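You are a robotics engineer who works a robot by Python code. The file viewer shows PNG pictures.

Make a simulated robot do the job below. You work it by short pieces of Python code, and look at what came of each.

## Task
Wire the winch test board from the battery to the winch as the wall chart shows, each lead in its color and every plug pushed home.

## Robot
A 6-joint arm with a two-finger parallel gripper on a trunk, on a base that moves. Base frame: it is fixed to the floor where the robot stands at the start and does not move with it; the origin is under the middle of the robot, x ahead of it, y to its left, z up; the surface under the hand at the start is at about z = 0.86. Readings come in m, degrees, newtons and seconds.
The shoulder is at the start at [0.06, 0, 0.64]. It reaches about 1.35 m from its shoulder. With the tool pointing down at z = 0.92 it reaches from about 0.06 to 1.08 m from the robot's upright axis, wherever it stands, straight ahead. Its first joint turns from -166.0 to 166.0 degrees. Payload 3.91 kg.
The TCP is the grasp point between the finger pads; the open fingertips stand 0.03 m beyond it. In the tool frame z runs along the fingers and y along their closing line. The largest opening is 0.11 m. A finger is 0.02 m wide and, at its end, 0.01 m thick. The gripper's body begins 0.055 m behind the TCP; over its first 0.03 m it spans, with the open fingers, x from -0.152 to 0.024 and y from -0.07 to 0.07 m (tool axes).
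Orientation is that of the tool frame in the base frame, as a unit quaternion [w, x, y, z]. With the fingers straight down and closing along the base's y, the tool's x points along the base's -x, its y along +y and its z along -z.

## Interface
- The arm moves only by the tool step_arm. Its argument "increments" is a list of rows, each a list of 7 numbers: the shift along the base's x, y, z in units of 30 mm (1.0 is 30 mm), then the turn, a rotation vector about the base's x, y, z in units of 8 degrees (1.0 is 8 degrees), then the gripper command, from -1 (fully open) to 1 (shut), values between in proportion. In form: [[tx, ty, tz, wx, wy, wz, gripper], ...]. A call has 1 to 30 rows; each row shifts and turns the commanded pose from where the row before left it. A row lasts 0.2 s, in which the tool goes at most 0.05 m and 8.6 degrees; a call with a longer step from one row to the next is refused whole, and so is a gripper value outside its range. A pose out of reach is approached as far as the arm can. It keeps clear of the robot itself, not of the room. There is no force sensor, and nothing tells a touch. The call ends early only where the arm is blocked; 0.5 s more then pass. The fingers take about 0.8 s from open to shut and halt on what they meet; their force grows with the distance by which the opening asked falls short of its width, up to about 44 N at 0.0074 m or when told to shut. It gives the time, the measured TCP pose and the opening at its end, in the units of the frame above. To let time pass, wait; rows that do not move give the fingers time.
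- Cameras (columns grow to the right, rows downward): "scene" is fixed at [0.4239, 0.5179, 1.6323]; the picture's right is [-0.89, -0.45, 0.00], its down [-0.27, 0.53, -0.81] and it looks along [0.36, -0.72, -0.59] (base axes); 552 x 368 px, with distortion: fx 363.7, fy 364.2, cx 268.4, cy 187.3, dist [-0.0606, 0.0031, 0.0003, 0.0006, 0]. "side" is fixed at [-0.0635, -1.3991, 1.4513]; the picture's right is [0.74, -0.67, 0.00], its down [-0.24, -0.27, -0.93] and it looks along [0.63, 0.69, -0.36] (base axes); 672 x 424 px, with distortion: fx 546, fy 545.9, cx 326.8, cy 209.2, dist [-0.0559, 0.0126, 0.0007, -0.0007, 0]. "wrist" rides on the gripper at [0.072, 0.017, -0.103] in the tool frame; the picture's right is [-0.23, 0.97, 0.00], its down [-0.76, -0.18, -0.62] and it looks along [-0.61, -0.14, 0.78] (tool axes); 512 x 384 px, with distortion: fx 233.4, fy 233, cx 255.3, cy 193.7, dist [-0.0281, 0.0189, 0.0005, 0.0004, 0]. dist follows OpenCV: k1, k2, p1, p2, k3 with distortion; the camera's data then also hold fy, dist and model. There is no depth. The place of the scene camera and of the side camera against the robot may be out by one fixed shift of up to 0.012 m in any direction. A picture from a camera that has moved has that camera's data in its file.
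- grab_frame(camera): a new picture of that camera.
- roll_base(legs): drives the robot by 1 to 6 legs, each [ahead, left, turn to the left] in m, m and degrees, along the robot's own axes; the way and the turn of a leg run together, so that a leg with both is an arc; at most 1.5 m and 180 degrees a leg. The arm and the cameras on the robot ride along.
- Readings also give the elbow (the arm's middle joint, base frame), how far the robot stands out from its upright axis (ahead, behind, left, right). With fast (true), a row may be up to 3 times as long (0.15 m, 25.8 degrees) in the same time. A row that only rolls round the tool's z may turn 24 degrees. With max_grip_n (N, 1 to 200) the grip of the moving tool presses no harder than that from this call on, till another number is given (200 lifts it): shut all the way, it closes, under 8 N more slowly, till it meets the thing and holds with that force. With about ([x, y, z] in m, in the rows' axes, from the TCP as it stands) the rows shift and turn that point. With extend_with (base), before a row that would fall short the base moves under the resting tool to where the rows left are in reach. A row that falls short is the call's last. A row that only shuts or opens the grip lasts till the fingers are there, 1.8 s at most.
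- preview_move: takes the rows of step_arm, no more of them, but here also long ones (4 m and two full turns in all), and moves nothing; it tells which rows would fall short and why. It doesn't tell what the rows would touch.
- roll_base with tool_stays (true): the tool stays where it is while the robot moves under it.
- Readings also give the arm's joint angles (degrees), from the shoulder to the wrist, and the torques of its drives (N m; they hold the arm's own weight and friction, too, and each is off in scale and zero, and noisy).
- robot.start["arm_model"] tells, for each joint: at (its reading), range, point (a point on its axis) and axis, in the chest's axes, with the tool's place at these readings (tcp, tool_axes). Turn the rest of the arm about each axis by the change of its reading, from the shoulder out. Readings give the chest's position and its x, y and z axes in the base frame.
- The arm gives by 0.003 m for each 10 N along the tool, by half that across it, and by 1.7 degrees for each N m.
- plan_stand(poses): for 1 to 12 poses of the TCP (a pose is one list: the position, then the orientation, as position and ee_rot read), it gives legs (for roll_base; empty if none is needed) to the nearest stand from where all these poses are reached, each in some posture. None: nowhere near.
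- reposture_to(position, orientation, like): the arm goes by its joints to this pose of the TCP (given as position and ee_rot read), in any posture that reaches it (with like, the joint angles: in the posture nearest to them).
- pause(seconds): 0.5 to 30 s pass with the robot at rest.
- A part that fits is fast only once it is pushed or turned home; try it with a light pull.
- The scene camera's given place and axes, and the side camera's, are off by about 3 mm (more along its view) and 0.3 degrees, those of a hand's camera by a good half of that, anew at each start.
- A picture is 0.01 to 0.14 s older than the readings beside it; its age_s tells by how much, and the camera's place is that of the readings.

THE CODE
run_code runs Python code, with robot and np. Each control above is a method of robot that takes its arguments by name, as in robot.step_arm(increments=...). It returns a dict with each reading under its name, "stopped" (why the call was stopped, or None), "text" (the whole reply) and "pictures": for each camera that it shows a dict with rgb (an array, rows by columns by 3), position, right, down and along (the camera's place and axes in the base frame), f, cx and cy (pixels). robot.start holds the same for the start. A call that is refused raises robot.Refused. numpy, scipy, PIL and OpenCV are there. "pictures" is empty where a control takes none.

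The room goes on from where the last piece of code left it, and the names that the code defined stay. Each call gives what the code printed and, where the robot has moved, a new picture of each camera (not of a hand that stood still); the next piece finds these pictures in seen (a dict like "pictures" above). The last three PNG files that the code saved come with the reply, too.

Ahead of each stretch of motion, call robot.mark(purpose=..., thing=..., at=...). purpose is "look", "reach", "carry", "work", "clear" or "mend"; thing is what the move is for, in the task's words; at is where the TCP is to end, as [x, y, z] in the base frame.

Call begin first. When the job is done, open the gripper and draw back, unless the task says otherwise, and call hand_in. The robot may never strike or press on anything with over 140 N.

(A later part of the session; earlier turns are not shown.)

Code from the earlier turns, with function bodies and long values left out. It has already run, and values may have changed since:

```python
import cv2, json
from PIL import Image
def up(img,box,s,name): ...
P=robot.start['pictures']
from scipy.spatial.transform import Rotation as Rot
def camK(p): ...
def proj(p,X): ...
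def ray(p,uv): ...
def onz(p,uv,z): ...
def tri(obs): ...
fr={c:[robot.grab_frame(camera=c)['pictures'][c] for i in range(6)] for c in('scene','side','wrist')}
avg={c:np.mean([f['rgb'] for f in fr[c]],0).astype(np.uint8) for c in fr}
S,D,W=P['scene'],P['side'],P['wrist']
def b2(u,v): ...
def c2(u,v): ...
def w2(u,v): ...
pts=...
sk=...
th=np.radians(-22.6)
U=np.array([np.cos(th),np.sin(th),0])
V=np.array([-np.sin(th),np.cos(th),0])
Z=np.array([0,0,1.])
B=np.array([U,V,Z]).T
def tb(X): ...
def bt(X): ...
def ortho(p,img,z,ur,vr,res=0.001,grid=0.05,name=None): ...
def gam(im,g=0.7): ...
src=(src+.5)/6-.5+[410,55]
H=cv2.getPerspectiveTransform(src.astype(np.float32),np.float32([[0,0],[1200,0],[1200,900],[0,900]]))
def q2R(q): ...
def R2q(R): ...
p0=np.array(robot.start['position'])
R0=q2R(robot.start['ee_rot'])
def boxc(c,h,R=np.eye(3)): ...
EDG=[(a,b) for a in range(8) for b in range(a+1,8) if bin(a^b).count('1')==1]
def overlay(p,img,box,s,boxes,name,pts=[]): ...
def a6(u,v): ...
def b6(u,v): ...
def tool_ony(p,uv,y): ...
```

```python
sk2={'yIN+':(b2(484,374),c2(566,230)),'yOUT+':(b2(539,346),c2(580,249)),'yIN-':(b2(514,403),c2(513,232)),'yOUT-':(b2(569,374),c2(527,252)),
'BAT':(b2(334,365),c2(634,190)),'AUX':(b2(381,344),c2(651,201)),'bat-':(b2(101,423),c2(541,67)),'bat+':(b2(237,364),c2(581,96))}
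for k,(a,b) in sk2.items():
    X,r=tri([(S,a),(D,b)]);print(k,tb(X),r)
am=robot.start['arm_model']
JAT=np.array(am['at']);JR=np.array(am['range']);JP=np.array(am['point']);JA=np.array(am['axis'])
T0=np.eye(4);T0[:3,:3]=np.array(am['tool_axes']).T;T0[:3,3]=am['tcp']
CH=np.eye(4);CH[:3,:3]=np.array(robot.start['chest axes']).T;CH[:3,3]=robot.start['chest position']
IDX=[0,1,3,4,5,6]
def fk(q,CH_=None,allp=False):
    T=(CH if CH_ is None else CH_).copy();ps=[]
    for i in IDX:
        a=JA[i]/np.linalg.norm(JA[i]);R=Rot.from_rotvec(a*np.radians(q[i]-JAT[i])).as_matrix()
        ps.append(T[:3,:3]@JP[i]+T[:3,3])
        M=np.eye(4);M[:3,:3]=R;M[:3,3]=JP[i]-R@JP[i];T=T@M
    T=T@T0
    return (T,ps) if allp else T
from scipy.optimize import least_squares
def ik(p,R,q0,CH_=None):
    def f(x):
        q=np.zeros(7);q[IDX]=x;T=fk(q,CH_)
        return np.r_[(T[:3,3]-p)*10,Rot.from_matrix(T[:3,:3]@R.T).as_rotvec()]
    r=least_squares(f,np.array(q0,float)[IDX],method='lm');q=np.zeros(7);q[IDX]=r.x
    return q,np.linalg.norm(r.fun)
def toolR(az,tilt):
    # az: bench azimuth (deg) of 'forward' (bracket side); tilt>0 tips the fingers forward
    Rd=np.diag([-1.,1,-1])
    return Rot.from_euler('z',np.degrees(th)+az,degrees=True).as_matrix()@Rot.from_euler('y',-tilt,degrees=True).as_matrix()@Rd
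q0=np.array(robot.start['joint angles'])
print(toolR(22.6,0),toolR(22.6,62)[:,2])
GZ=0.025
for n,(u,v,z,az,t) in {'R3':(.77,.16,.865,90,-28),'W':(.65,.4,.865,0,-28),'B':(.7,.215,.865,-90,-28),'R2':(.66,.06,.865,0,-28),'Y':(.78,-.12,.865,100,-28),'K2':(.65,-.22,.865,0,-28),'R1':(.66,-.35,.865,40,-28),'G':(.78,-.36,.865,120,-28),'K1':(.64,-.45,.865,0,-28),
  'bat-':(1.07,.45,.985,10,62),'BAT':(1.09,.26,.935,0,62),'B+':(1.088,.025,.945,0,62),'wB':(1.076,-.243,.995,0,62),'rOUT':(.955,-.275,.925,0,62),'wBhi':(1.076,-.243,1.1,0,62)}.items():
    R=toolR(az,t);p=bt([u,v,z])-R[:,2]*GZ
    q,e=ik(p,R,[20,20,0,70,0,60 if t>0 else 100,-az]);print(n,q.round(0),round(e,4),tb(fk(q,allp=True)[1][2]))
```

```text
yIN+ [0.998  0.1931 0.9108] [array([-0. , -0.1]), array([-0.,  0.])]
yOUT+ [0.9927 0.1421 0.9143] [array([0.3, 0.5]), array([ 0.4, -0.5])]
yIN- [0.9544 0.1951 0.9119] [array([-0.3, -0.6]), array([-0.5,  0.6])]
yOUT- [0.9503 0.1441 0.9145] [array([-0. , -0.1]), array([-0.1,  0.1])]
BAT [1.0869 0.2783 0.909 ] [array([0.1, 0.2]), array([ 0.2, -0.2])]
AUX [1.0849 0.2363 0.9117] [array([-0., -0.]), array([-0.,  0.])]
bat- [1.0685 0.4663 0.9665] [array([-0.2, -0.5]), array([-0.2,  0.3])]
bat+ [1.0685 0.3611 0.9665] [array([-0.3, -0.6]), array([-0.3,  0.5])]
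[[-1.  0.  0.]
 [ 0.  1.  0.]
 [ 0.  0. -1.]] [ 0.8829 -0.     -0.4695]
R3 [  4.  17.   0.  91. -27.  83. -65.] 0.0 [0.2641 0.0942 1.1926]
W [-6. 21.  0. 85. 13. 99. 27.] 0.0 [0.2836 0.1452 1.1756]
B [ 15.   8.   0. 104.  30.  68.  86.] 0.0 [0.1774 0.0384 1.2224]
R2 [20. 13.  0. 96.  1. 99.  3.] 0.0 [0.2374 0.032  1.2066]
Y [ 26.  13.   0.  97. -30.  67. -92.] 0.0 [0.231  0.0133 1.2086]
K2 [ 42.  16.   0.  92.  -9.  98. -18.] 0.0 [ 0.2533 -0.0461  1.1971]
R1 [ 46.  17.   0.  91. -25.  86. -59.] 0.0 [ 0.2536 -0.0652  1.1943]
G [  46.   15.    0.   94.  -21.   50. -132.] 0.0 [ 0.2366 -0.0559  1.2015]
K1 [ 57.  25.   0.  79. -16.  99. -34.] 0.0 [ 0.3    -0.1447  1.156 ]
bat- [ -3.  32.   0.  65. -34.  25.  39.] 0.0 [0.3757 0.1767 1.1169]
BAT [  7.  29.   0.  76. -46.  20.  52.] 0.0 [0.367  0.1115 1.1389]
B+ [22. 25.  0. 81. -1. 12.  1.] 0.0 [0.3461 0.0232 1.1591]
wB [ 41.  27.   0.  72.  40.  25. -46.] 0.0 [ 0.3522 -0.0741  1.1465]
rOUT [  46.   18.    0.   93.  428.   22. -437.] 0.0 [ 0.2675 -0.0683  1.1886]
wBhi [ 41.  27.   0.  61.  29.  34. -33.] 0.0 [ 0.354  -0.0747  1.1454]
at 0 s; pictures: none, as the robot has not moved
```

```python
print('sill',tb(tri([(S,b2(648,113)),(D,c2(880,205))])[0]),tri([(S,b2(648,113)),(D,c2(880,205))])[1])
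print('chart',tb(tri([(S,b2(640,84)),(D,c2(963,210))])[0]))
lib=r'''
from scipy.interpolate import PchipInterpolator, CubicSpline
def pose5(w):
    R=toolR(w[3],w[4]); return bt(w[:3])-R[:,2]*GZ,R
def to5(p,R):
    g=tb(np.array(p)+R[:,2]*GZ);y=tb(R[:,1]);az=np.degrees(np.arctan2(-y[0],y[1]))
    f=np.array([np.cos(np.radians(az)),np.sin(np.radians(az)),0]);z=tb(R[:,2])
    return np.r_[g,az,np.degrees(np.arctan2(z@f,-z[2])),np.degrees(np.arcsin(y[2]))]
def gcmd(op): return float(np.clip(1-op/0.055,-1,1))
def surf(c,h,R=np.eye(3),d=0.006):
    ax=[np.linspace(-a,a,max(2,int(2*a/d)+1)) for a in h]
    g=np.stack(np.meshgrid(*ax,indexing='ij'),-1).reshape(-1,3)
    g=g[(np.abs(np.abs(g)-h)<1e-9).any(1)]
    return g@R.T+c
Ry=lambda a:Rot.from_euler('y',a,degrees=True).as_matrix()
HAND={'body':surf([0,0,-0.08],[0.024,0.07,0.025]),'neck':surf([0,0,-0.17],[0.042,0.045,0.08],d=0.012),
 'brk':surf([-0.122,0,-0.089],[0.019,0.032,0.031],Ry(20)),'brkarm':surf([-0.06,0,-0.137],[0.03,0.012,0.011]),
 'cam':surf([0.087,0.019,-0.118],[0.014,0.016,0.014],Ry(-38)),'camarm':surf([0.055,0.012,-0.125],[0.025,0.008,0.007])}
def fingers(op): return np.vstack([surf([0,s*(op/2+0.005),0.018],[0.01,0.005,0.012],d=0.004) for s in(-1,1)]+[surf([0,s*(op/2+0.0075),-0.025],[0.01,0.0075,0.03]) for s in(-1,1)])
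def clear(w,skip=()):
    p,R=pose5(w);out=[]
    for n,Pn in list(HAND.items())+[('fing',fingers(max(w[5],0.014)))]:
        X=tb(Pn@R.T+p)
        for m,(lo,hi) in OBS.items():
            if (n,m) in skip: continue
            d=np.maximum(np.array(lo)-X,X-np.array(hi))
            dd=np.where((d>0).any(1),np.linalg.norm(np.maximum(d,0),axis=1),d.max(1))
            out.append((round(float(dd.min()),4),n,m))
    return sorted(out)
def plan(wps,vmax=0.04,wmax=7.5,ease=True,start=None):
    Wp=np.array([ST['w'] if start is None else start]+[list(w) for w in wps],float)
    seg=[max(np.linalg.norm(b[:3]-a[:3])/vmax,np.hypot(*(b[3:5]-a[3:5]))/wmax,abs(b[5]-a[5])/0.03,0.3) for a,b in zip(Wp[:-1],Wp[1:])]
    t=np.r_[0,np.cumsum(seg)]
    f=PchipInterpolator(t,Wp) if len(Wp)>2 else (lambda s:Wp[0]+np.outer(s/t[-1],Wp[1]-Wp[0]))
    s=np.linspace(0,t[-1],600);Q=f(s);dQ=np.diff(Q,axis=0)
    c=np.r_[0,np.cumsum(np.max([np.linalg.norm(dQ[:,:3],axis=1)/vmax,np.hypot(dQ[:,3],dQ[:,4])/wmax,np.abs(dQ[:,5])/0.03,np.full(599,1e-9)],0))]
    n=max(1,int(np.ceil(c[-1]+(1.4 if ease and c[-1]>1 else 0))))
    wt=np.ones(n)
    if ease and n>=3: wt[0]=wt[-1]=0.45
    if ease and n>=6: wt[1]=wt[-2]=0.85
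    return f(np.interp(np.cumsum(wt)/wt.sum()*c[-1],c,s))
def rows_of(Q,start=None):
    p,R=pose5(ST['w'] if start is None else start);rows=[]
    for w in Q:
        p1,R1=pose5(w)
        rows.append([*((p1-p)/0.03),*(np.degrees(Rot.from_matrix(R1@R.T).as_rotvec())/8),gcmd(w[5])]);p,R=p1,R1
    return [[float(x) for x in r] for r in rows]
def check(Q,skip=(),q=None,verbose=True):
    q=np.array(ST['q'] if q is None else q,float);worst={};qs=[]
    for i,w in enumerate(Q):
        for d,n,m in clear(w,skip)[:4]:
            if d<worst.get((n,m),(9,))[0]: worst[(n,m)]=(d,i)
        q,e=ik(*pose5(w),q);qs.append(q)
        if e>1e-3 or (q<JR[:,0]-1e-6).any() or (q>JR[:,1]+1e-6).any(): print('  limit row',i,q.round(0),e)
    qs=np.array(qs);dq=np.abs(np.diff(np.vstack([ST['q'],qs]),axis=0))[1:]
    if verbose: print(len(Q),'rows; clearance',sorted([(v,k) for k,v in worst.items()])[:5],'\n  q end',qs[-1].round(0),'max dq',dq.max(0).round(0) if len(dq) else '')
    return qs
def note(r,tag=''):
    ST['r']=r;ST['q']=np.array(r['joint angles']);m=to5(r['position'],q2R(r['ee_rot']));ST['m']=m
    e=m[:5]-ST['w'][:5]
    LOG.append(dict(tag=tag,w=ST['w'].copy(),m=m,r={k:v for k,v in r.items() if k!='pictures'},pics=r.get('pictures',{})))
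    print('[%d %s] t=%.1f'%(len(LOG)-1,tag,r['time_s']),'meas',m[:3].round(4),m[3:].round(1),'err mm',(e[:3]*1000).round(1),'op',r['opening'],'stop',r['stopped'],'tq',r['joint torques'])
def run(Q,tag='',**kw):
    for i in range(0,len(Q),30):
        rows=rows_of(Q[i:i+30]);r=robot.step_arm(increments=rows,**kw);ST['w']=np.array(Q[i:i+30][-1],float)
        note(r,tag)
        if r['stopped']: print(r['text']);raise RuntimeError('stopped')
    return r
def go(wps,tag='',vmax=0.04,wmax=7.5,**kw): return run(plan(wps,vmax,wmax),tag,**kw)
def mark(purpose,thing,w): robot.mark(purpose=purpose,thing=thing,at=[round(float(x),4) for x in pose5(w)[0]])
def wpic(n=4):
    ps=[robot.grab_frame(camera='wrist')['pictures']['wrist'] for i in range(n)]
    p=dict(ps[-1]);p['rgb']=np.mean([q['rgb'] for q in ps],0).round().astype(np.uint8);p['log']=len(LOG)-1;p['m']=ST['m'].copy();p['tcp']=np.array(ST['r']['position']);p['R']=q2R(ST['r']['ee_rot'])
    PICS.append(p);print('pic',len(PICS)-1);return p
'''
open('lib.py','w').write(lib);exec(lib)
OBS={'table':([0.58,-0.57,0.8],[1.17,1.5,0.857]),'board':([0.893,-0.51,0.85],[1.15,0.52,0.87]),'batt':([1.033,0.335,0.87],[1.103,0.49,0.967]),
'brkr':([1.053,0.22,0.87],[1.105,0.295,0.911]),'conn':([0.925,0.115,0.87],[1.017,0.218,0.913]),'cont':([0.975,-0.1,0.87],[1.107,0.042,0.927]),
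'recv':([0.912,-0.296,0.87],[0.975,-0.173,0.907]),'winch':([1.03,-0.43,0.87],[1.115,-0.16,0.955]),'wbox':([1.045,-0.265,0.87],[1.1,-0.185,0.979]),'wbar':([1.06,-0.36,0.87],[1.09,-0.265,0.99]),
'wall':([1.17,-2,0],[1.3,2,3]),'sill':([1.12,-0.12,0.96],[1.3,2,1.02]),'frame':([1.14,-0.1,0.96],[1.3,2,3])}
m=to5(p0,R0);print(m)
ST={'w':np.r_[m[:3],22.6,0,0.11],'q':q0,'m':m,'r':robot.start};LOG=[];PICS=[]
wpic()
A=[0.87,-0.2,1.05,10,18,0.034];Bw=[0.91,0.0,1.03,15,15,0.034];C=[0.92,0.24,1.03,35,12,0.034];Dw=[0.79,0.19,0.95,90,-20,0.034]
check(plan([A,Bw,C,Dw]))
```

```text
sill [ 1.1256 -0.0769  0.9986] [array([-0.2, -0.5]), array([-0.4,  0.6])]
chart [ 1.173  -0.1053  0.9993]
[ 0.5767 -0.2078  1.113  22.6002 -0.2292 -0.1146]
pic 0
29 rows; clearance [((0.0817, 24), ('fing', 'conn')), ((0.0849, 28), ('fing', 'table')), ((0.1009, 26), ('fing', 'board')), ((0.1038, 18), ('brk', 'frame')), ((0.1094, 14), ('fing', 'cont'))] 
  q end [  4.  18.   0.  79. -19.  89. -70.] max dq [3. 3. 0. 4. 4. 3. 7.]
at 0 s; pictures: none, as the robot has not moved
```

```python
mark('look','winch test board',C)
go([A],'A');wpic()
go([Bw],'B');wpic()
go([C],'C');wpic()
for n,p in zip('abc',PICS[1:4]): up(p['rgb'],(0,0,512,260),3,n+'.png')
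```

```text
[0 A] t=3.2 meas [ 0.8684 -0.1984  1.0524] [ 9.9 17.8 -0.2] err mm [-1.6  1.6  2.4] op 0.0341 stop None tq [0.18, -41.92, -0.84, -22.93, 0.49, -0.63, 0.46]
pic 1
[1 B] t=5.1 meas [0.909  0.0018 1.0322] [15.1 15.  -0.2] err mm [-1.   1.8  2.2] op 0.0341 stop None tq [0.88, -45.3, -0.78, -23.26, 0.54, -0.72, 0.49]
pic 2
[2 C] t=7.1 meas [0.9169 0.2429 1.0323] [34.9 11.9 -0.4] err mm [-3.1  2.9  2.3] op 0.0341 stop None tq [1.4, -49.87, -1.06, -22.77, 0.52, -0.7, 0.51]
pic 3
at 7 s; pictures: scene, wrist, side, a.png, b.png, c.png
```

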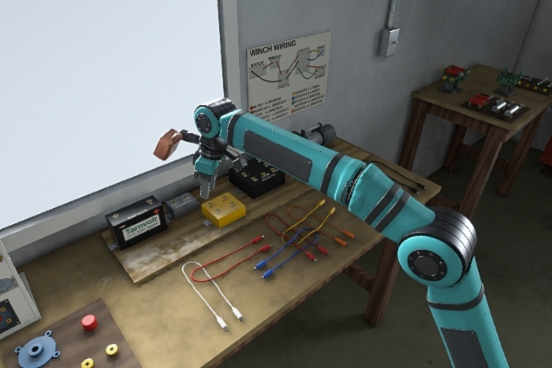

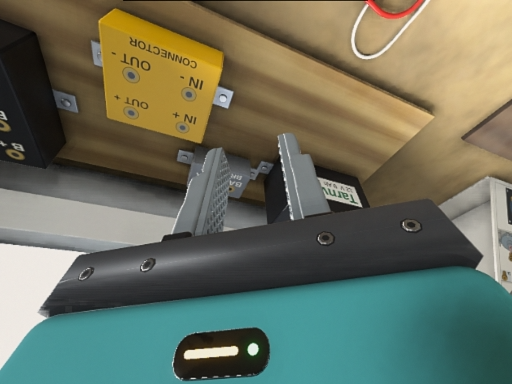

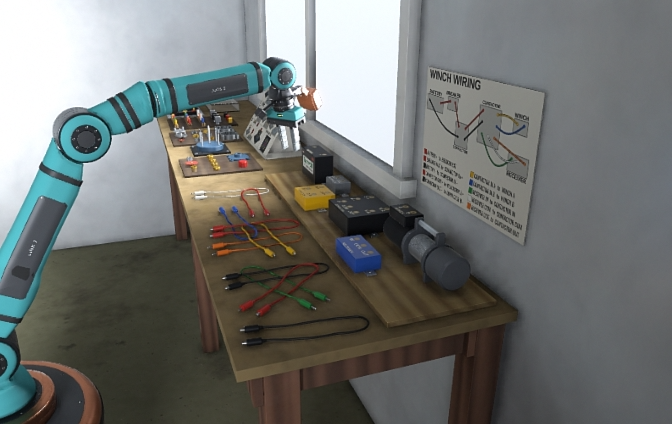

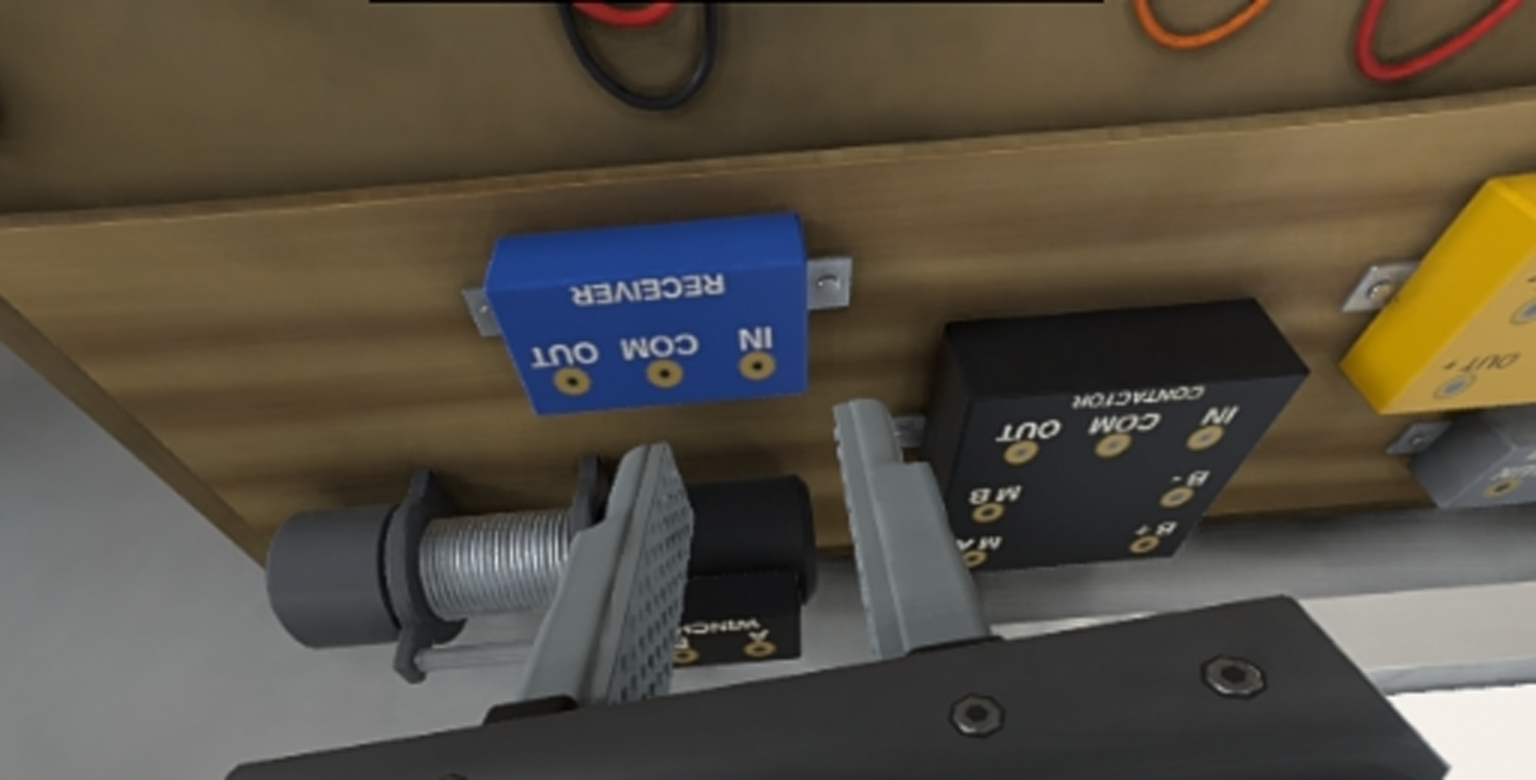

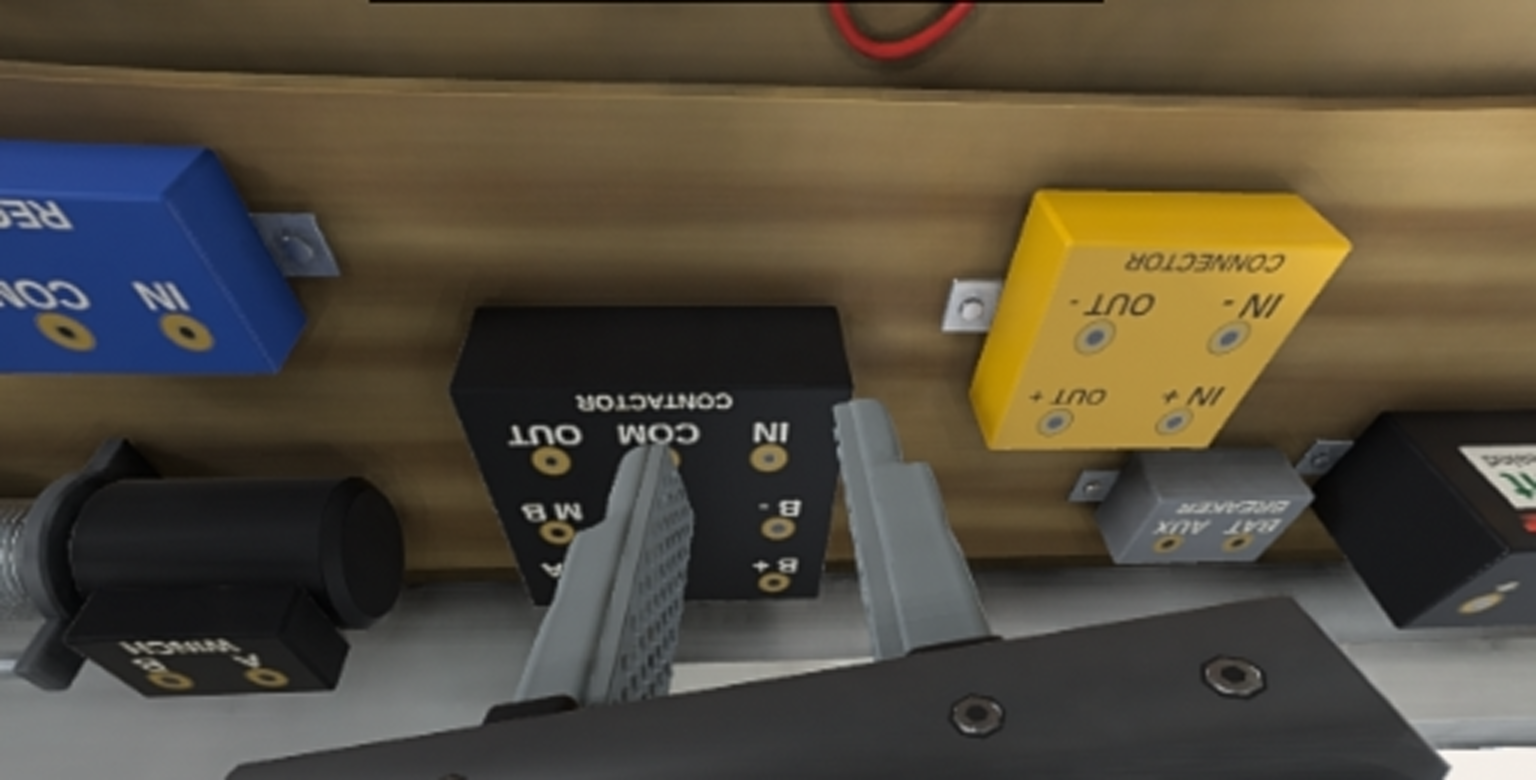

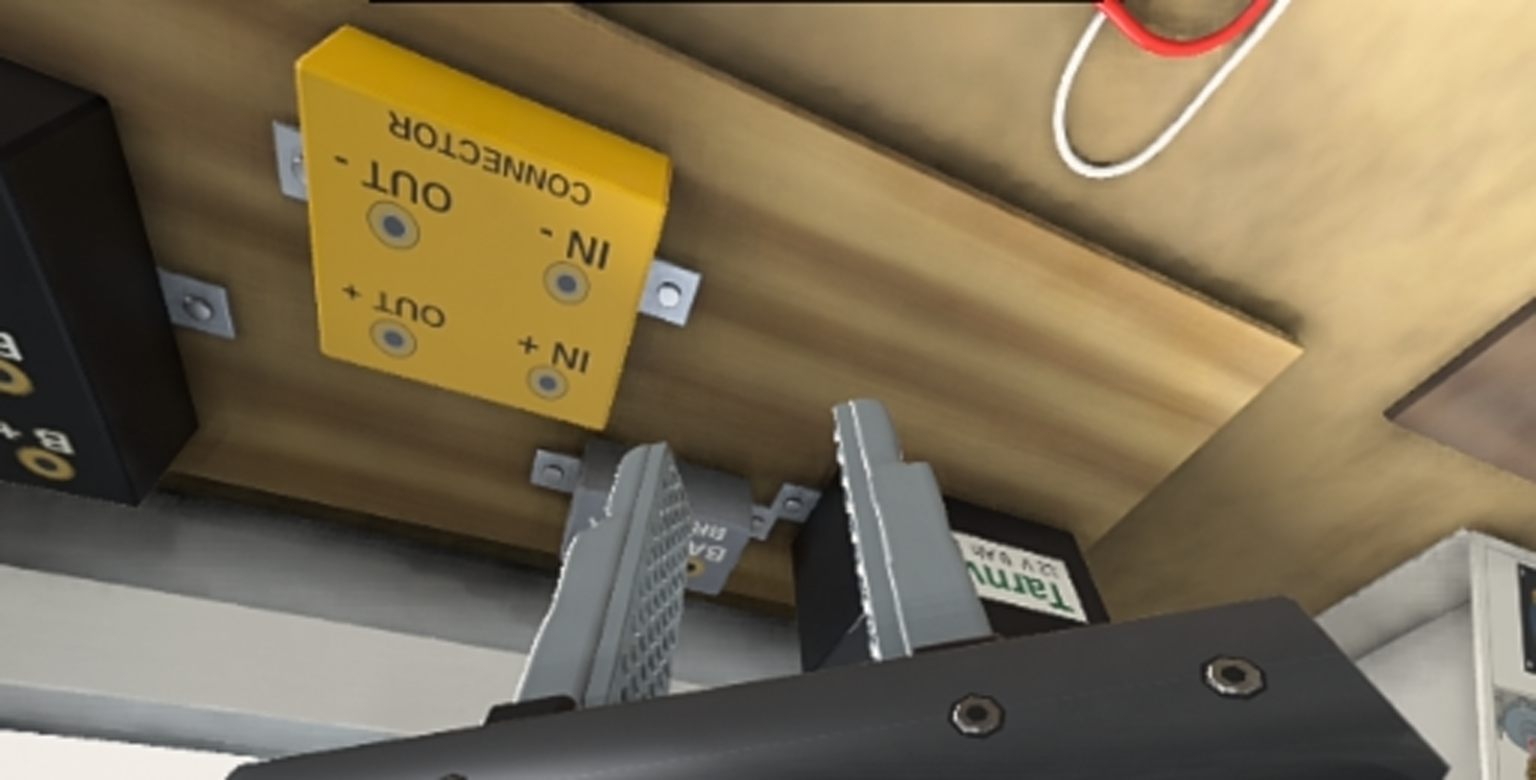

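```python
for p in PICS:
    K,d,R,C=camK(p);print(p['R'].T@(C-p['tcp']),Rot.from_matrix(p['R'].T@R.T).as_euler('xyz',degrees=True),p['age_s'])
for l in LOG: print(l['r']['chest position'],l['r']['chest axes'],l['r']['robot x, y, heading'])
def u3(u,v): return np.array([(u+.5)/3-.5,(v+.5)/3-.5])
OB={1:{'rIN':u3(757,366),'rCOM':u3(664,373),'rOUT':u3(571,381),'cIN':u3(1205,437),'cCOM':u3(1113,444),'cOUT':u3(1021,452),'MB':u3(987,512),'B-':u3(1177,496),'B+':u3(1144,544),'wA':u3(759,648),'OUT+':u3(1453,386),'AUX':u3(1501,487)},
2:{'rIN':u3(187,332),'rCOM':u3(66,331),'cOUT':u3(550,461),'cIN':u3(768,457),'B-':u3(777,527),'B+':u3(773,582),'MB':u3(557,532),'wA':u3(266,678),'wB':u3(169,680),'OUT-':u3(1094,337),'IN-':u3(1228,338),'OUT+':u3(1054,421),'IN+':u3(1173,421),'AUX':u3(1167,543),'BAT':u3(1237,541),'bat+':u3(1481,603)},
3:{'OUT-':u3(393,225),'IN-':u3(566,283),'OUT+':u3(393,338),'IN+':u3(547,382),'B+':u3(45,464),'BAT':u3(691,567)}}
for k in sorted({k for o in OB.values() for k in o}):
    obs=[(PICS[i],o[k]) for i,o in OB.items() if k in o]
    if len(obs)>1:
        X,r=tri(obs);print(k,tb(X),r)
```

```text
[ 0.072   0.0169 -0.1042] [-38.55     0.0078 103.1188] 0.034
[ 0.0711  0.0164 -0.1027] [-38.5519   0.0847 103.1467] 0.047
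[ 0.0715  0.0174 -0.1047] [-38.5252  -0.0892 103.2726] 0.039
[ 0.0709  0.0171 -0.1028] [-38.4236  -0.1086 103.1138] 0.047
[0.0623, -0.0009, 0.6382] [[1.0, 0.0, -0.0037], [0.0, 1.0, 0.0023], [0.0037, -0.0023, 1.0]] [-0.0018, 0.0016, 0.2]
[0.0628, -0.0004, 0.6381] [[1.0, 0.0, -0.0044], [0.0001, 1.0, 0.0016], [0.0044, -0.0016, 1.0]] [-0.0018, 0.0016, 0.2]
[0.0635, -0.0005, 0.6396] [[1.0, -0.0001, -0.005], [0.0001, 1.0, 0.0006], [0.005, -0.0006, 1.0]] [-0.0018, 0.0016, 0.2]
AUX [1.0888 0.2359 0.9056] [array([ 0. , -0.2]), array([-0. ,  0.2])]
B+ [1.0917 0.0184 0.9248] [array([-0.1,  0.3]), array([0.2, 0.3]), array([ 0.2, -0.8])]
B- [1.0476 0.0179 0.9256] [array([-0.,  0.]), array([ 0., -0.])]
BAT [1.0884 0.2763 0.9056] [array([-0. ,  0.3]), array([ 0.1, -0.3])]
IN+ [1.0001 0.1912 0.9093] [array([-0.1,  0.3]), array([ 0.1, -0.3])]
IN- [0.9576 0.1912 0.9103] [array([-0.1,  0.3]), array([ 0.1, -0.3])]
MB [ 1.0487 -0.0823  0.9254] [array([-0.,  0.]), array([ 0., -0.])]
OUT+ [1.0002 0.1369 0.9093] [array([ 0.1, -0. ]), array([-0.2,  0.5]), array([ 0.2, -0.5])]
OUT- [0.9577 0.1369 0.9101] [array([-0.1,  0.3]), array([ 0.1, -0.3])]
cIN [1.0041 0.012  0.9257] [array([ 0. , -0.1]), array([-0. ,  0.1])]
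cOUT [ 1.0039 -0.0761  0.9265] [array([-0. ,  0.1]), array([ 0. , -0.1])]
rCOM [ 0.9568 -0.237   0.9078] [array([-0. ,  0.1]), array([-0. , -0.1])]
rIN [ 0.9569 -0.1969  0.9079] [array([ 0., -0.]), array([0., 0.])]
wA [ 1.0795 -0.2071  0.979 ] [array([0. , 0.5]), array([ 0.1, -0.5])]
at 7 s; pictures: none, as the robot has not moved
```

```python
pre=[0.815,0.158,0.92,90,-27,0.034]
Q=plan([[0.84,0.185,0.985,72,-12,0.034],pre]);check(Q)
mark('reach','red lead, first plug',[0.815,0.158,0.866,90,-27,0.034])
run(Q,'preR3a');p=wpic()
up(p['rgb'],(150,50,380,240),6,'a.png')
```

```text
11 rows; clearance [((0.054, 10), ('fing', 'table')), ((0.0654, 10), ('fing', 'board')), ((0.0742, 10), ('brk', 'table')), ((0.0765, 10), ('brk', 'board')), ((0.0794, 8), ('fing', 'conn'))] 
  q end [  5.  20.   0.  80. -26.  88. -70.] max dq [1. 1. 0. 4. 5. 3. 6.]
[3 preR3a] t=10.7 meas [0.8126 0.159  0.9215] [ 89.8 -27.2  -0.1] err mm [-2.4  1.   1.5] op 0.0341 stop None tq [0.95, -43.87, -1.06, -22.16, -0.22, 0.06, 0.52]
pic 4
at 11 s; pictures: scene, wrist, side, a.png
```

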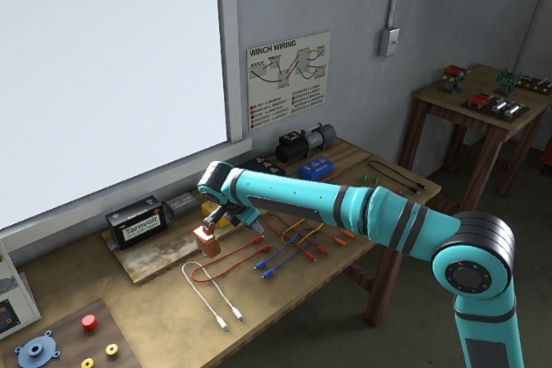

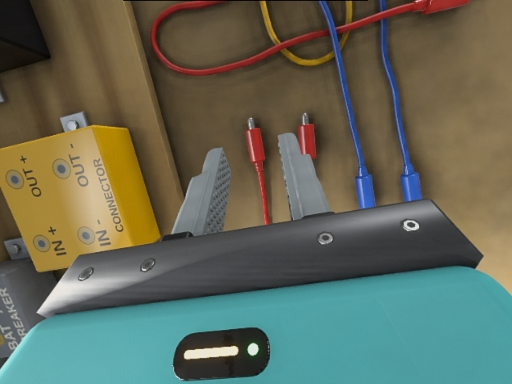

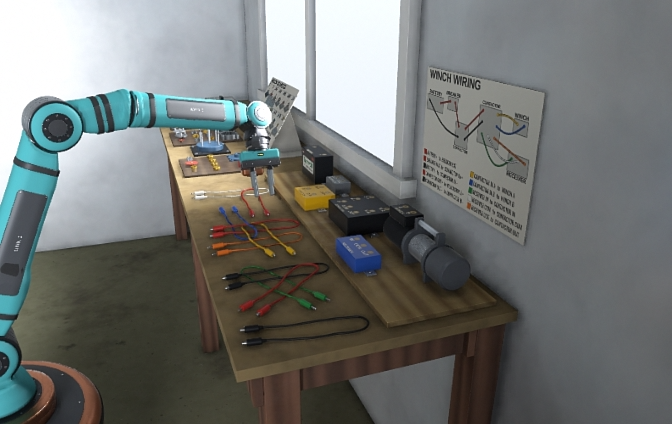

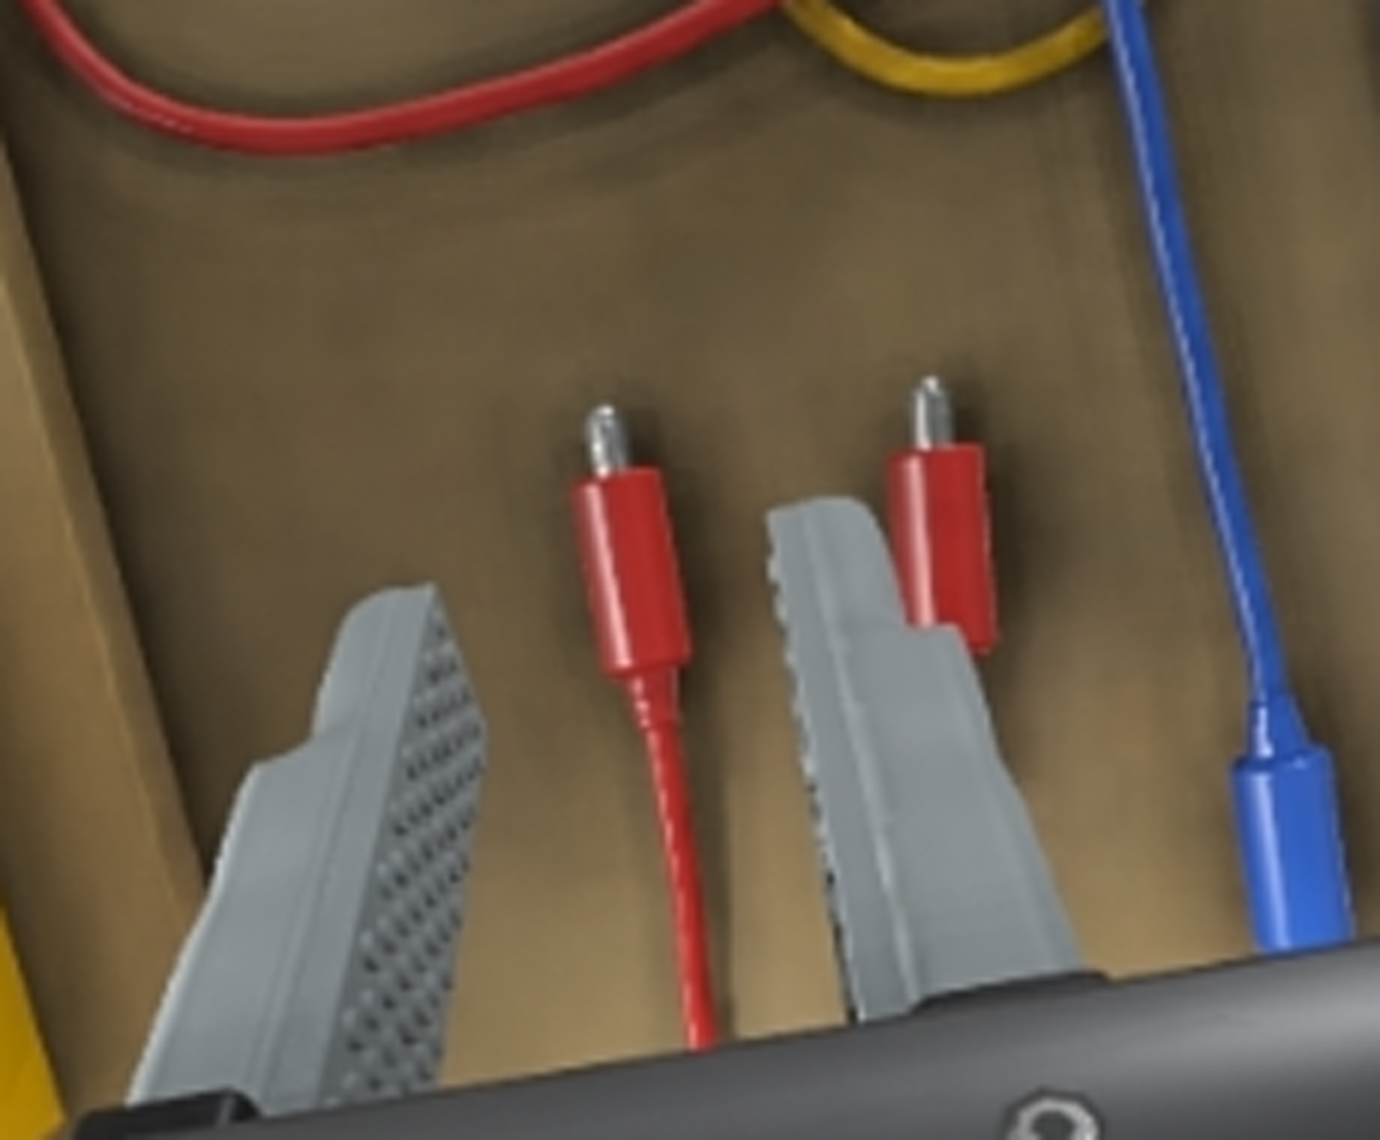

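```python
SK={'rIN':[.9569,-.1969,.9079],'rCOM':[.9568,-.237,.9078],'rOUT':[.9568,-.277,.9078],'cIN':[1.004,.012,.9257],'cCOM':[1.004,-.032,.9257],'cOUT':[1.004,-.076,.9257],
'B-':[1.048,.018,.9256],'B+':[1.0917,.0184,.9252],'MB':[1.0487,-.0823,.9254],'MA':[1.092,-.0823,.9254],'wA':[1.0795,-.2071,.979],'wB':[1.0795,-.2471,.979],
'IN+':[1.0001,.1912,.9097],'IN-':[.9576,.1912,.9097],'OUT+':[1.0002,.1369,.9097],'OUT-':[.9577,.1369,.9097],'AUX':[1.0888,.2359,.9056],'BAT':[1.0884,.2763,.9056],'bat+':[1.072,.357,.966],'bat-':[1.072,.462,.966]}
SK={k:np.array(v) for k,v in SK.items()}
from scipy.ndimage import map_coordinates, gaussian_filter
def samp(p,Xb,img=None):
    uv=proj(p,bt(Xb.reshape(-1,3)));im=(p['rgb'] if img is None else img).astype(float)
    return np.stack([map_coordinates(im[...,c],[uv[:,1],uv[:,0]],order=3,mode='nearest') for c in range(3)],-1).reshape(*Xb.shape[:-1],3)
def patch(p,c,h=0.014,n=140):
    s=np.linspace(h,-h,n);a,b=np.meshgrid(s,s,indexing='ij')
    return np.clip(samp(p,np.stack([c[0]+a,c[1]+b,np.full_like(a,c[2])],-1)),0,255).astype(np.uint8)
def ringfit(p,c,r0=0.0072,tol=0.0016):
    c=np.array(c,float);an=np.linspace(0,2*np.pi,60,endpoint=False);rr=np.linspace(r0-tol,r0+tol,41)
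    for it in range(4):
        X=np.stack([c[0]+np.outer(np.cos(an),rr),c[1]+np.outer(np.sin(an),rr),np.full((60,41),c[2])],-1)
        I=samp(p,X);G=np.gradient(I,axis=1);d=np.median(G[:,12:29].mean(1),0);d/=np.linalg.norm(d)
        g=np.maximum(G@d,0);w=np.maximum(g-0.5*g.max(1,keepdims=True),0);ok=w.sum(1)>0
        r=(w*rr).sum(1)/np.maximum(w.sum(1),1e-9);ok&=g.max(1)>0.3*np.median(g.max(1))
        A=np.c_[np.cos(an),np.sin(an),np.ones(60)][ok]
        s=least_squares(lambda x:(A@x-r[ok]*1e3),[0,0,r0*1e3],loss='cauchy',f_scale=0.15)
        c[:2]+=s.x[:2]/1e3
    return c,s.x[2],np.median(np.abs(s.fun))
OB[4]={'IN+':(41,243),'IN-':(87,235),'OUT+':(15,180),'OUT-':(62,168)}
OBF={};tiles=[]
for i,o in OB.items():
    for k,uv in o.items():
        c=tb(onz(PICS[i],uv,SK[k][2]));c,r,e=ringfit(PICS[i],c)
        OBF[(i,k)]=proj(PICS[i],bt(c))[0];print(i,k,c,round(r,2),round(e,2),(OBF[(i,k)]-uv).round(1))
        t=patch(PICS[i],c);cv2.circle(t,(int(69.5*16),int(69.5*16)),int(r*5*16),(0,255,0),1,cv2.LINE_AA,4);cv2.putText(t,'%d %s'%(i,k),(2,12),0,0.45,(255,0,255),1);tiles.append(t)
def sheet(tiles,nc,name):
    tiles=tiles+[tiles[0]*0]*(-len(tiles)%nc)
    Image.fromarray(np.vstack([np.hstack(tiles[i:i+nc]) for i in range(0,len(tiles),nc)])).save(name)
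sheet(tiles,10,'a.png')
```

```text
1 rIN [ 0.9566 -0.197   0.9079] 7.36 0.09 [-0.1 -0.3]
1 rCOM [ 0.9568 -0.2369  0.9078] 7.41 0.1 [0.1 0. ]
1 rOUT [ 0.9567 -0.2769  0.9078] 7.32 0.11 [ 0.2 -0.1]
1 cIN [1.0043 0.0119 0.9257] 7.41 0.09 [-0.2  0.1]
1 cCOM [ 1.0044 -0.032   0.9257] 7.46 0.09 [-0.1  0.2]
1 cOUT [ 1.0044 -0.076   0.9257] 7.39 0.07 [-0.1 -0.1]
1 MB [ 1.0488 -0.082   0.9254] 7.41 0.13 [0.2 0. ]
1 B- [1.0481 0.0178 0.9256] 7.5 0.1 [-0.3  0.2]
1 B+ [1.0903 0.0179 0.9252] 7.54 0.09 [0.1 0. ]
1 wA [ 1.0785 -0.2069  0.979 ] 7.54 0.06 [0.1 0.2]
1 OUT+ [1.     0.1368 0.9097] 7.88 0.25 [0.3 0.1]
1 AUX [1.0888 0.2368 0.9056] 7.75 0.28 [ 0.6 -0.2]
2 rIN [ 0.957  -0.1971  0.9079] 7.43 0.1 [-0.1  0.1]
2 rCOM [ 0.9571 -0.2373  0.9078] 7.45 0.15 [-0.1  0.2]
2 cOUT [ 1.0046 -0.076   0.9257] 7.43 0.06 [ 0.3 -0.1]
2 cIN [1.0043 0.0122 0.9257] 7.4 0.06 [0.1 0.3]
2 B- [1.0482 0.0183 0.9256] 7.45 0.06 [0.3 0.3]
2 B+ [1.0906 0.0183 0.9252] 7.57 0.07 [0.1 0.1]
2 MB [ 1.0489 -0.0824  0.9254] 7.38 0.12 [-0.   0.1]
2 wA [ 1.08   -0.2072  0.979 ] 7.6 0.07 [ 0.2 -0.3]
2 wB [ 1.08   -0.2475  0.979 ] 7.52 0.12 [ 0.3 -0.1]
2 OUT- [0.9577 0.1372 0.9097] 7.94 0.07 [0.1 0. ]
2 IN- [0.9575 0.1916 0.9097] 7.92 0.1 [ 0.1 -0.2]
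2 OUT+ [0.9997 0.1371 0.9097] 7.96 0.1 [0.2 0.3]
2 IN+ [0.9999 0.1907 0.9097] 7.33 0.13 [-0.3  0.4]
2 AUX [1.089  0.2365 0.9056] 7.23 0.27 [0.3 0.2]
2 BAT [1.089  0.2767 0.9056] 7.61 0.22 [0.  0.5]
2 bat+ [1.0647 0.3548 0.966 ] 7.25 0.06 [-0.3  0.1]
3 OUT- [0.9585 0.1365 0.9097] 7.36 0.21 [-0.2  0.1]
3 IN- [0.958  0.1909 0.9097] 7.35 0.12 [-0.2 -0.4]
3 OUT+ [1.0007 0.1367 0.9097] 6.39 0.11 [-0.   0.1]
3 IN+ [1.0001 0.1911 0.9097] 7.25 0.16 [-0.1 -0.1]
3 B+ [1.0922 0.0185 0.9252] 7.73 0.14 [ 0.2 -0.2]
3 BAT [1.0896 0.2762 0.9056] 6.76 0.2 [-0.2  0.1]
4 IN+ [1.0044 0.1913 0.9097] 6.73 0.09 [0.2 0.1]
4 IN- [0.9615 0.1914 0.9097] 6.78 0.08 [-1.2  0.1]
4 OUT+ [1.0048 0.1363 0.9097] 6.81 0.06 [-0.6 -0.9]
4 OUT- [0.9619 0.1364 0.9097] 6.88 0.07 [-0.9  0.4]
at 11 s; pictures: a.png
```

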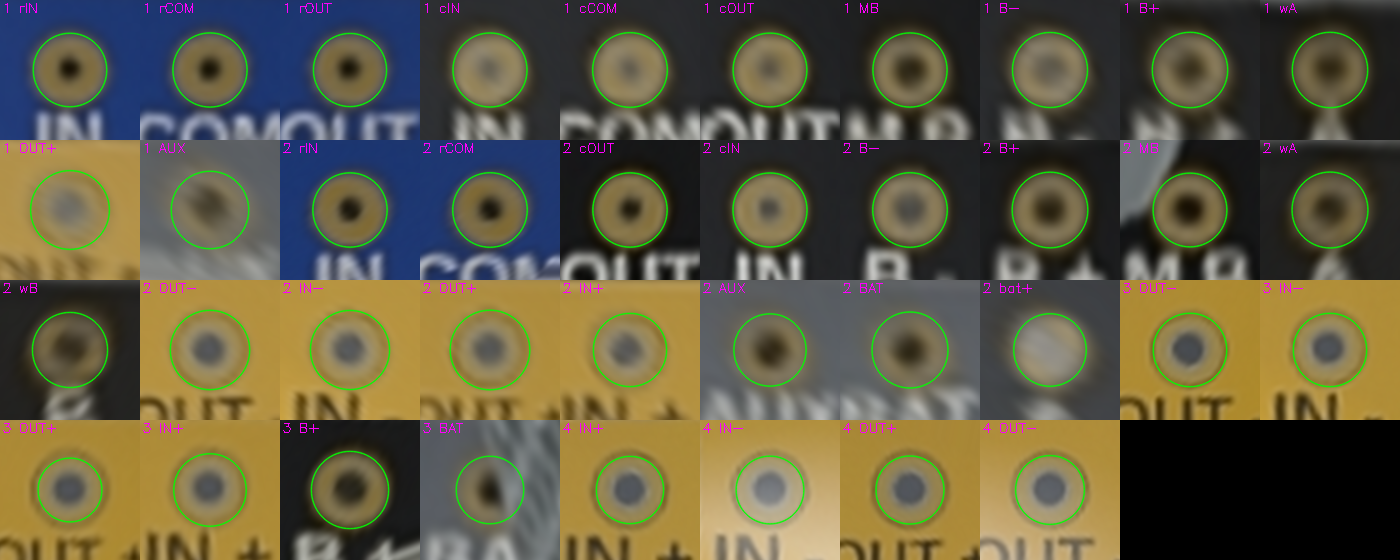

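```python
Rc_list=[Rot.from_matrix(p['R'].T@camK(p)[2].T) for p in PICS]
RTC=Rot.concatenate(Rc_list).mean().as_matrix()  # camera axes in tool
print(RTC.T)
tTC=np.array([0.072,0.017,-0.103])
def toolpose_cam(p):
    K,d,R,C=camK(p);Rt=R.T@RTC.T;return C-Rt@tTC,Rt
for p in PICS:
    w=LOG[p['log']]['w'] if p['log']>=0 else np.r_[to5(p0,R0)[:3],22.6,0,0.11]
    a=to5(*toolpose_cam(p));print('cam-cmd',((a[:3]-w[:3])*1e3).round(1),(a[3:]-np.r_[w[3:5],0]).round(2),' read-cmd',((p['m'][:3]-w[:3])*1e3).round(1),(p['m'][3:]-np.r_[w[3:5],0]).round(2))
# finger corners in hand pictures
big=[cv2.resize(PICS[i]['rgb'][y-20:y+20,x-20:x+20],None,fx=10,fy=10,interpolation=cv2.INTER_CUBIC) for i,x,y in[(0,170,168),(0,345,135),(4,225,158),(4,282,145),(2,225,158),(2,282,145)]]
for im,(i,x,y) in zip(big,[(0,170,168),(0,345,135),(4,225,158),(4,282,145),(2,225,158),(2,282,145)]):
    op=0.11 if i==0 else 0.034
    pc=dict(PICS[i]);pc.update(position=tTC,right=RTC[:,0],down=RTC[:,1],along=RTC[:,2])
    for s in(-1,1):
        uv=(proj(pc,[[.01,s*op/2,0.0],[.01,s*op/2,.03],[-.01,s*op/2,.03],[-.01,s*op/2,0]])-[x-20,y-20]+.5)*10-.5
        cv2.polylines(im,[np.round(uv).astype(np.int32)],False,(255,255,0),1,cv2.LINE_AA)
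sheet(big,3,'a.png')
```

```text
[[-0.2278  0.9737  0.    ]
 [-0.7619 -0.1782 -0.6227]
 [-0.6063 -0.1418  0.7825]]
cam-cmd [ 0.1 -0.   1.3] [ 0.05 -0.19 -0.11]  read-cmd [0. 0. 0.] [ 0.   -0.23 -0.11]
cam-cmd [-0.5  1.4  2.5] [-0.06 -0.09 -0.15]  read-cmd [-1.6  1.6  2.4] [-0.1  -0.15 -0.21]
cam-cmd [-1.   1.8  3.9] [-0.07 -0.02 -0.22]  read-cmd [-1.   1.8  2.2] [ 0.06 -0.01 -0.17]
cam-cmd [-2.3  3.3  2.2] [-0.05 -0.26 -0.45]  read-cmd [-3.1  2.9  2.3] [-0.09 -0.15 -0.36]
cam-cmd [-2.3  1.2  3.1] [-0.24 -0.14 -0.05]  read-cmd [-2.4  1.   1.5] [-0.18 -0.16 -0.14]
at 11 s; pictures: a.png
```

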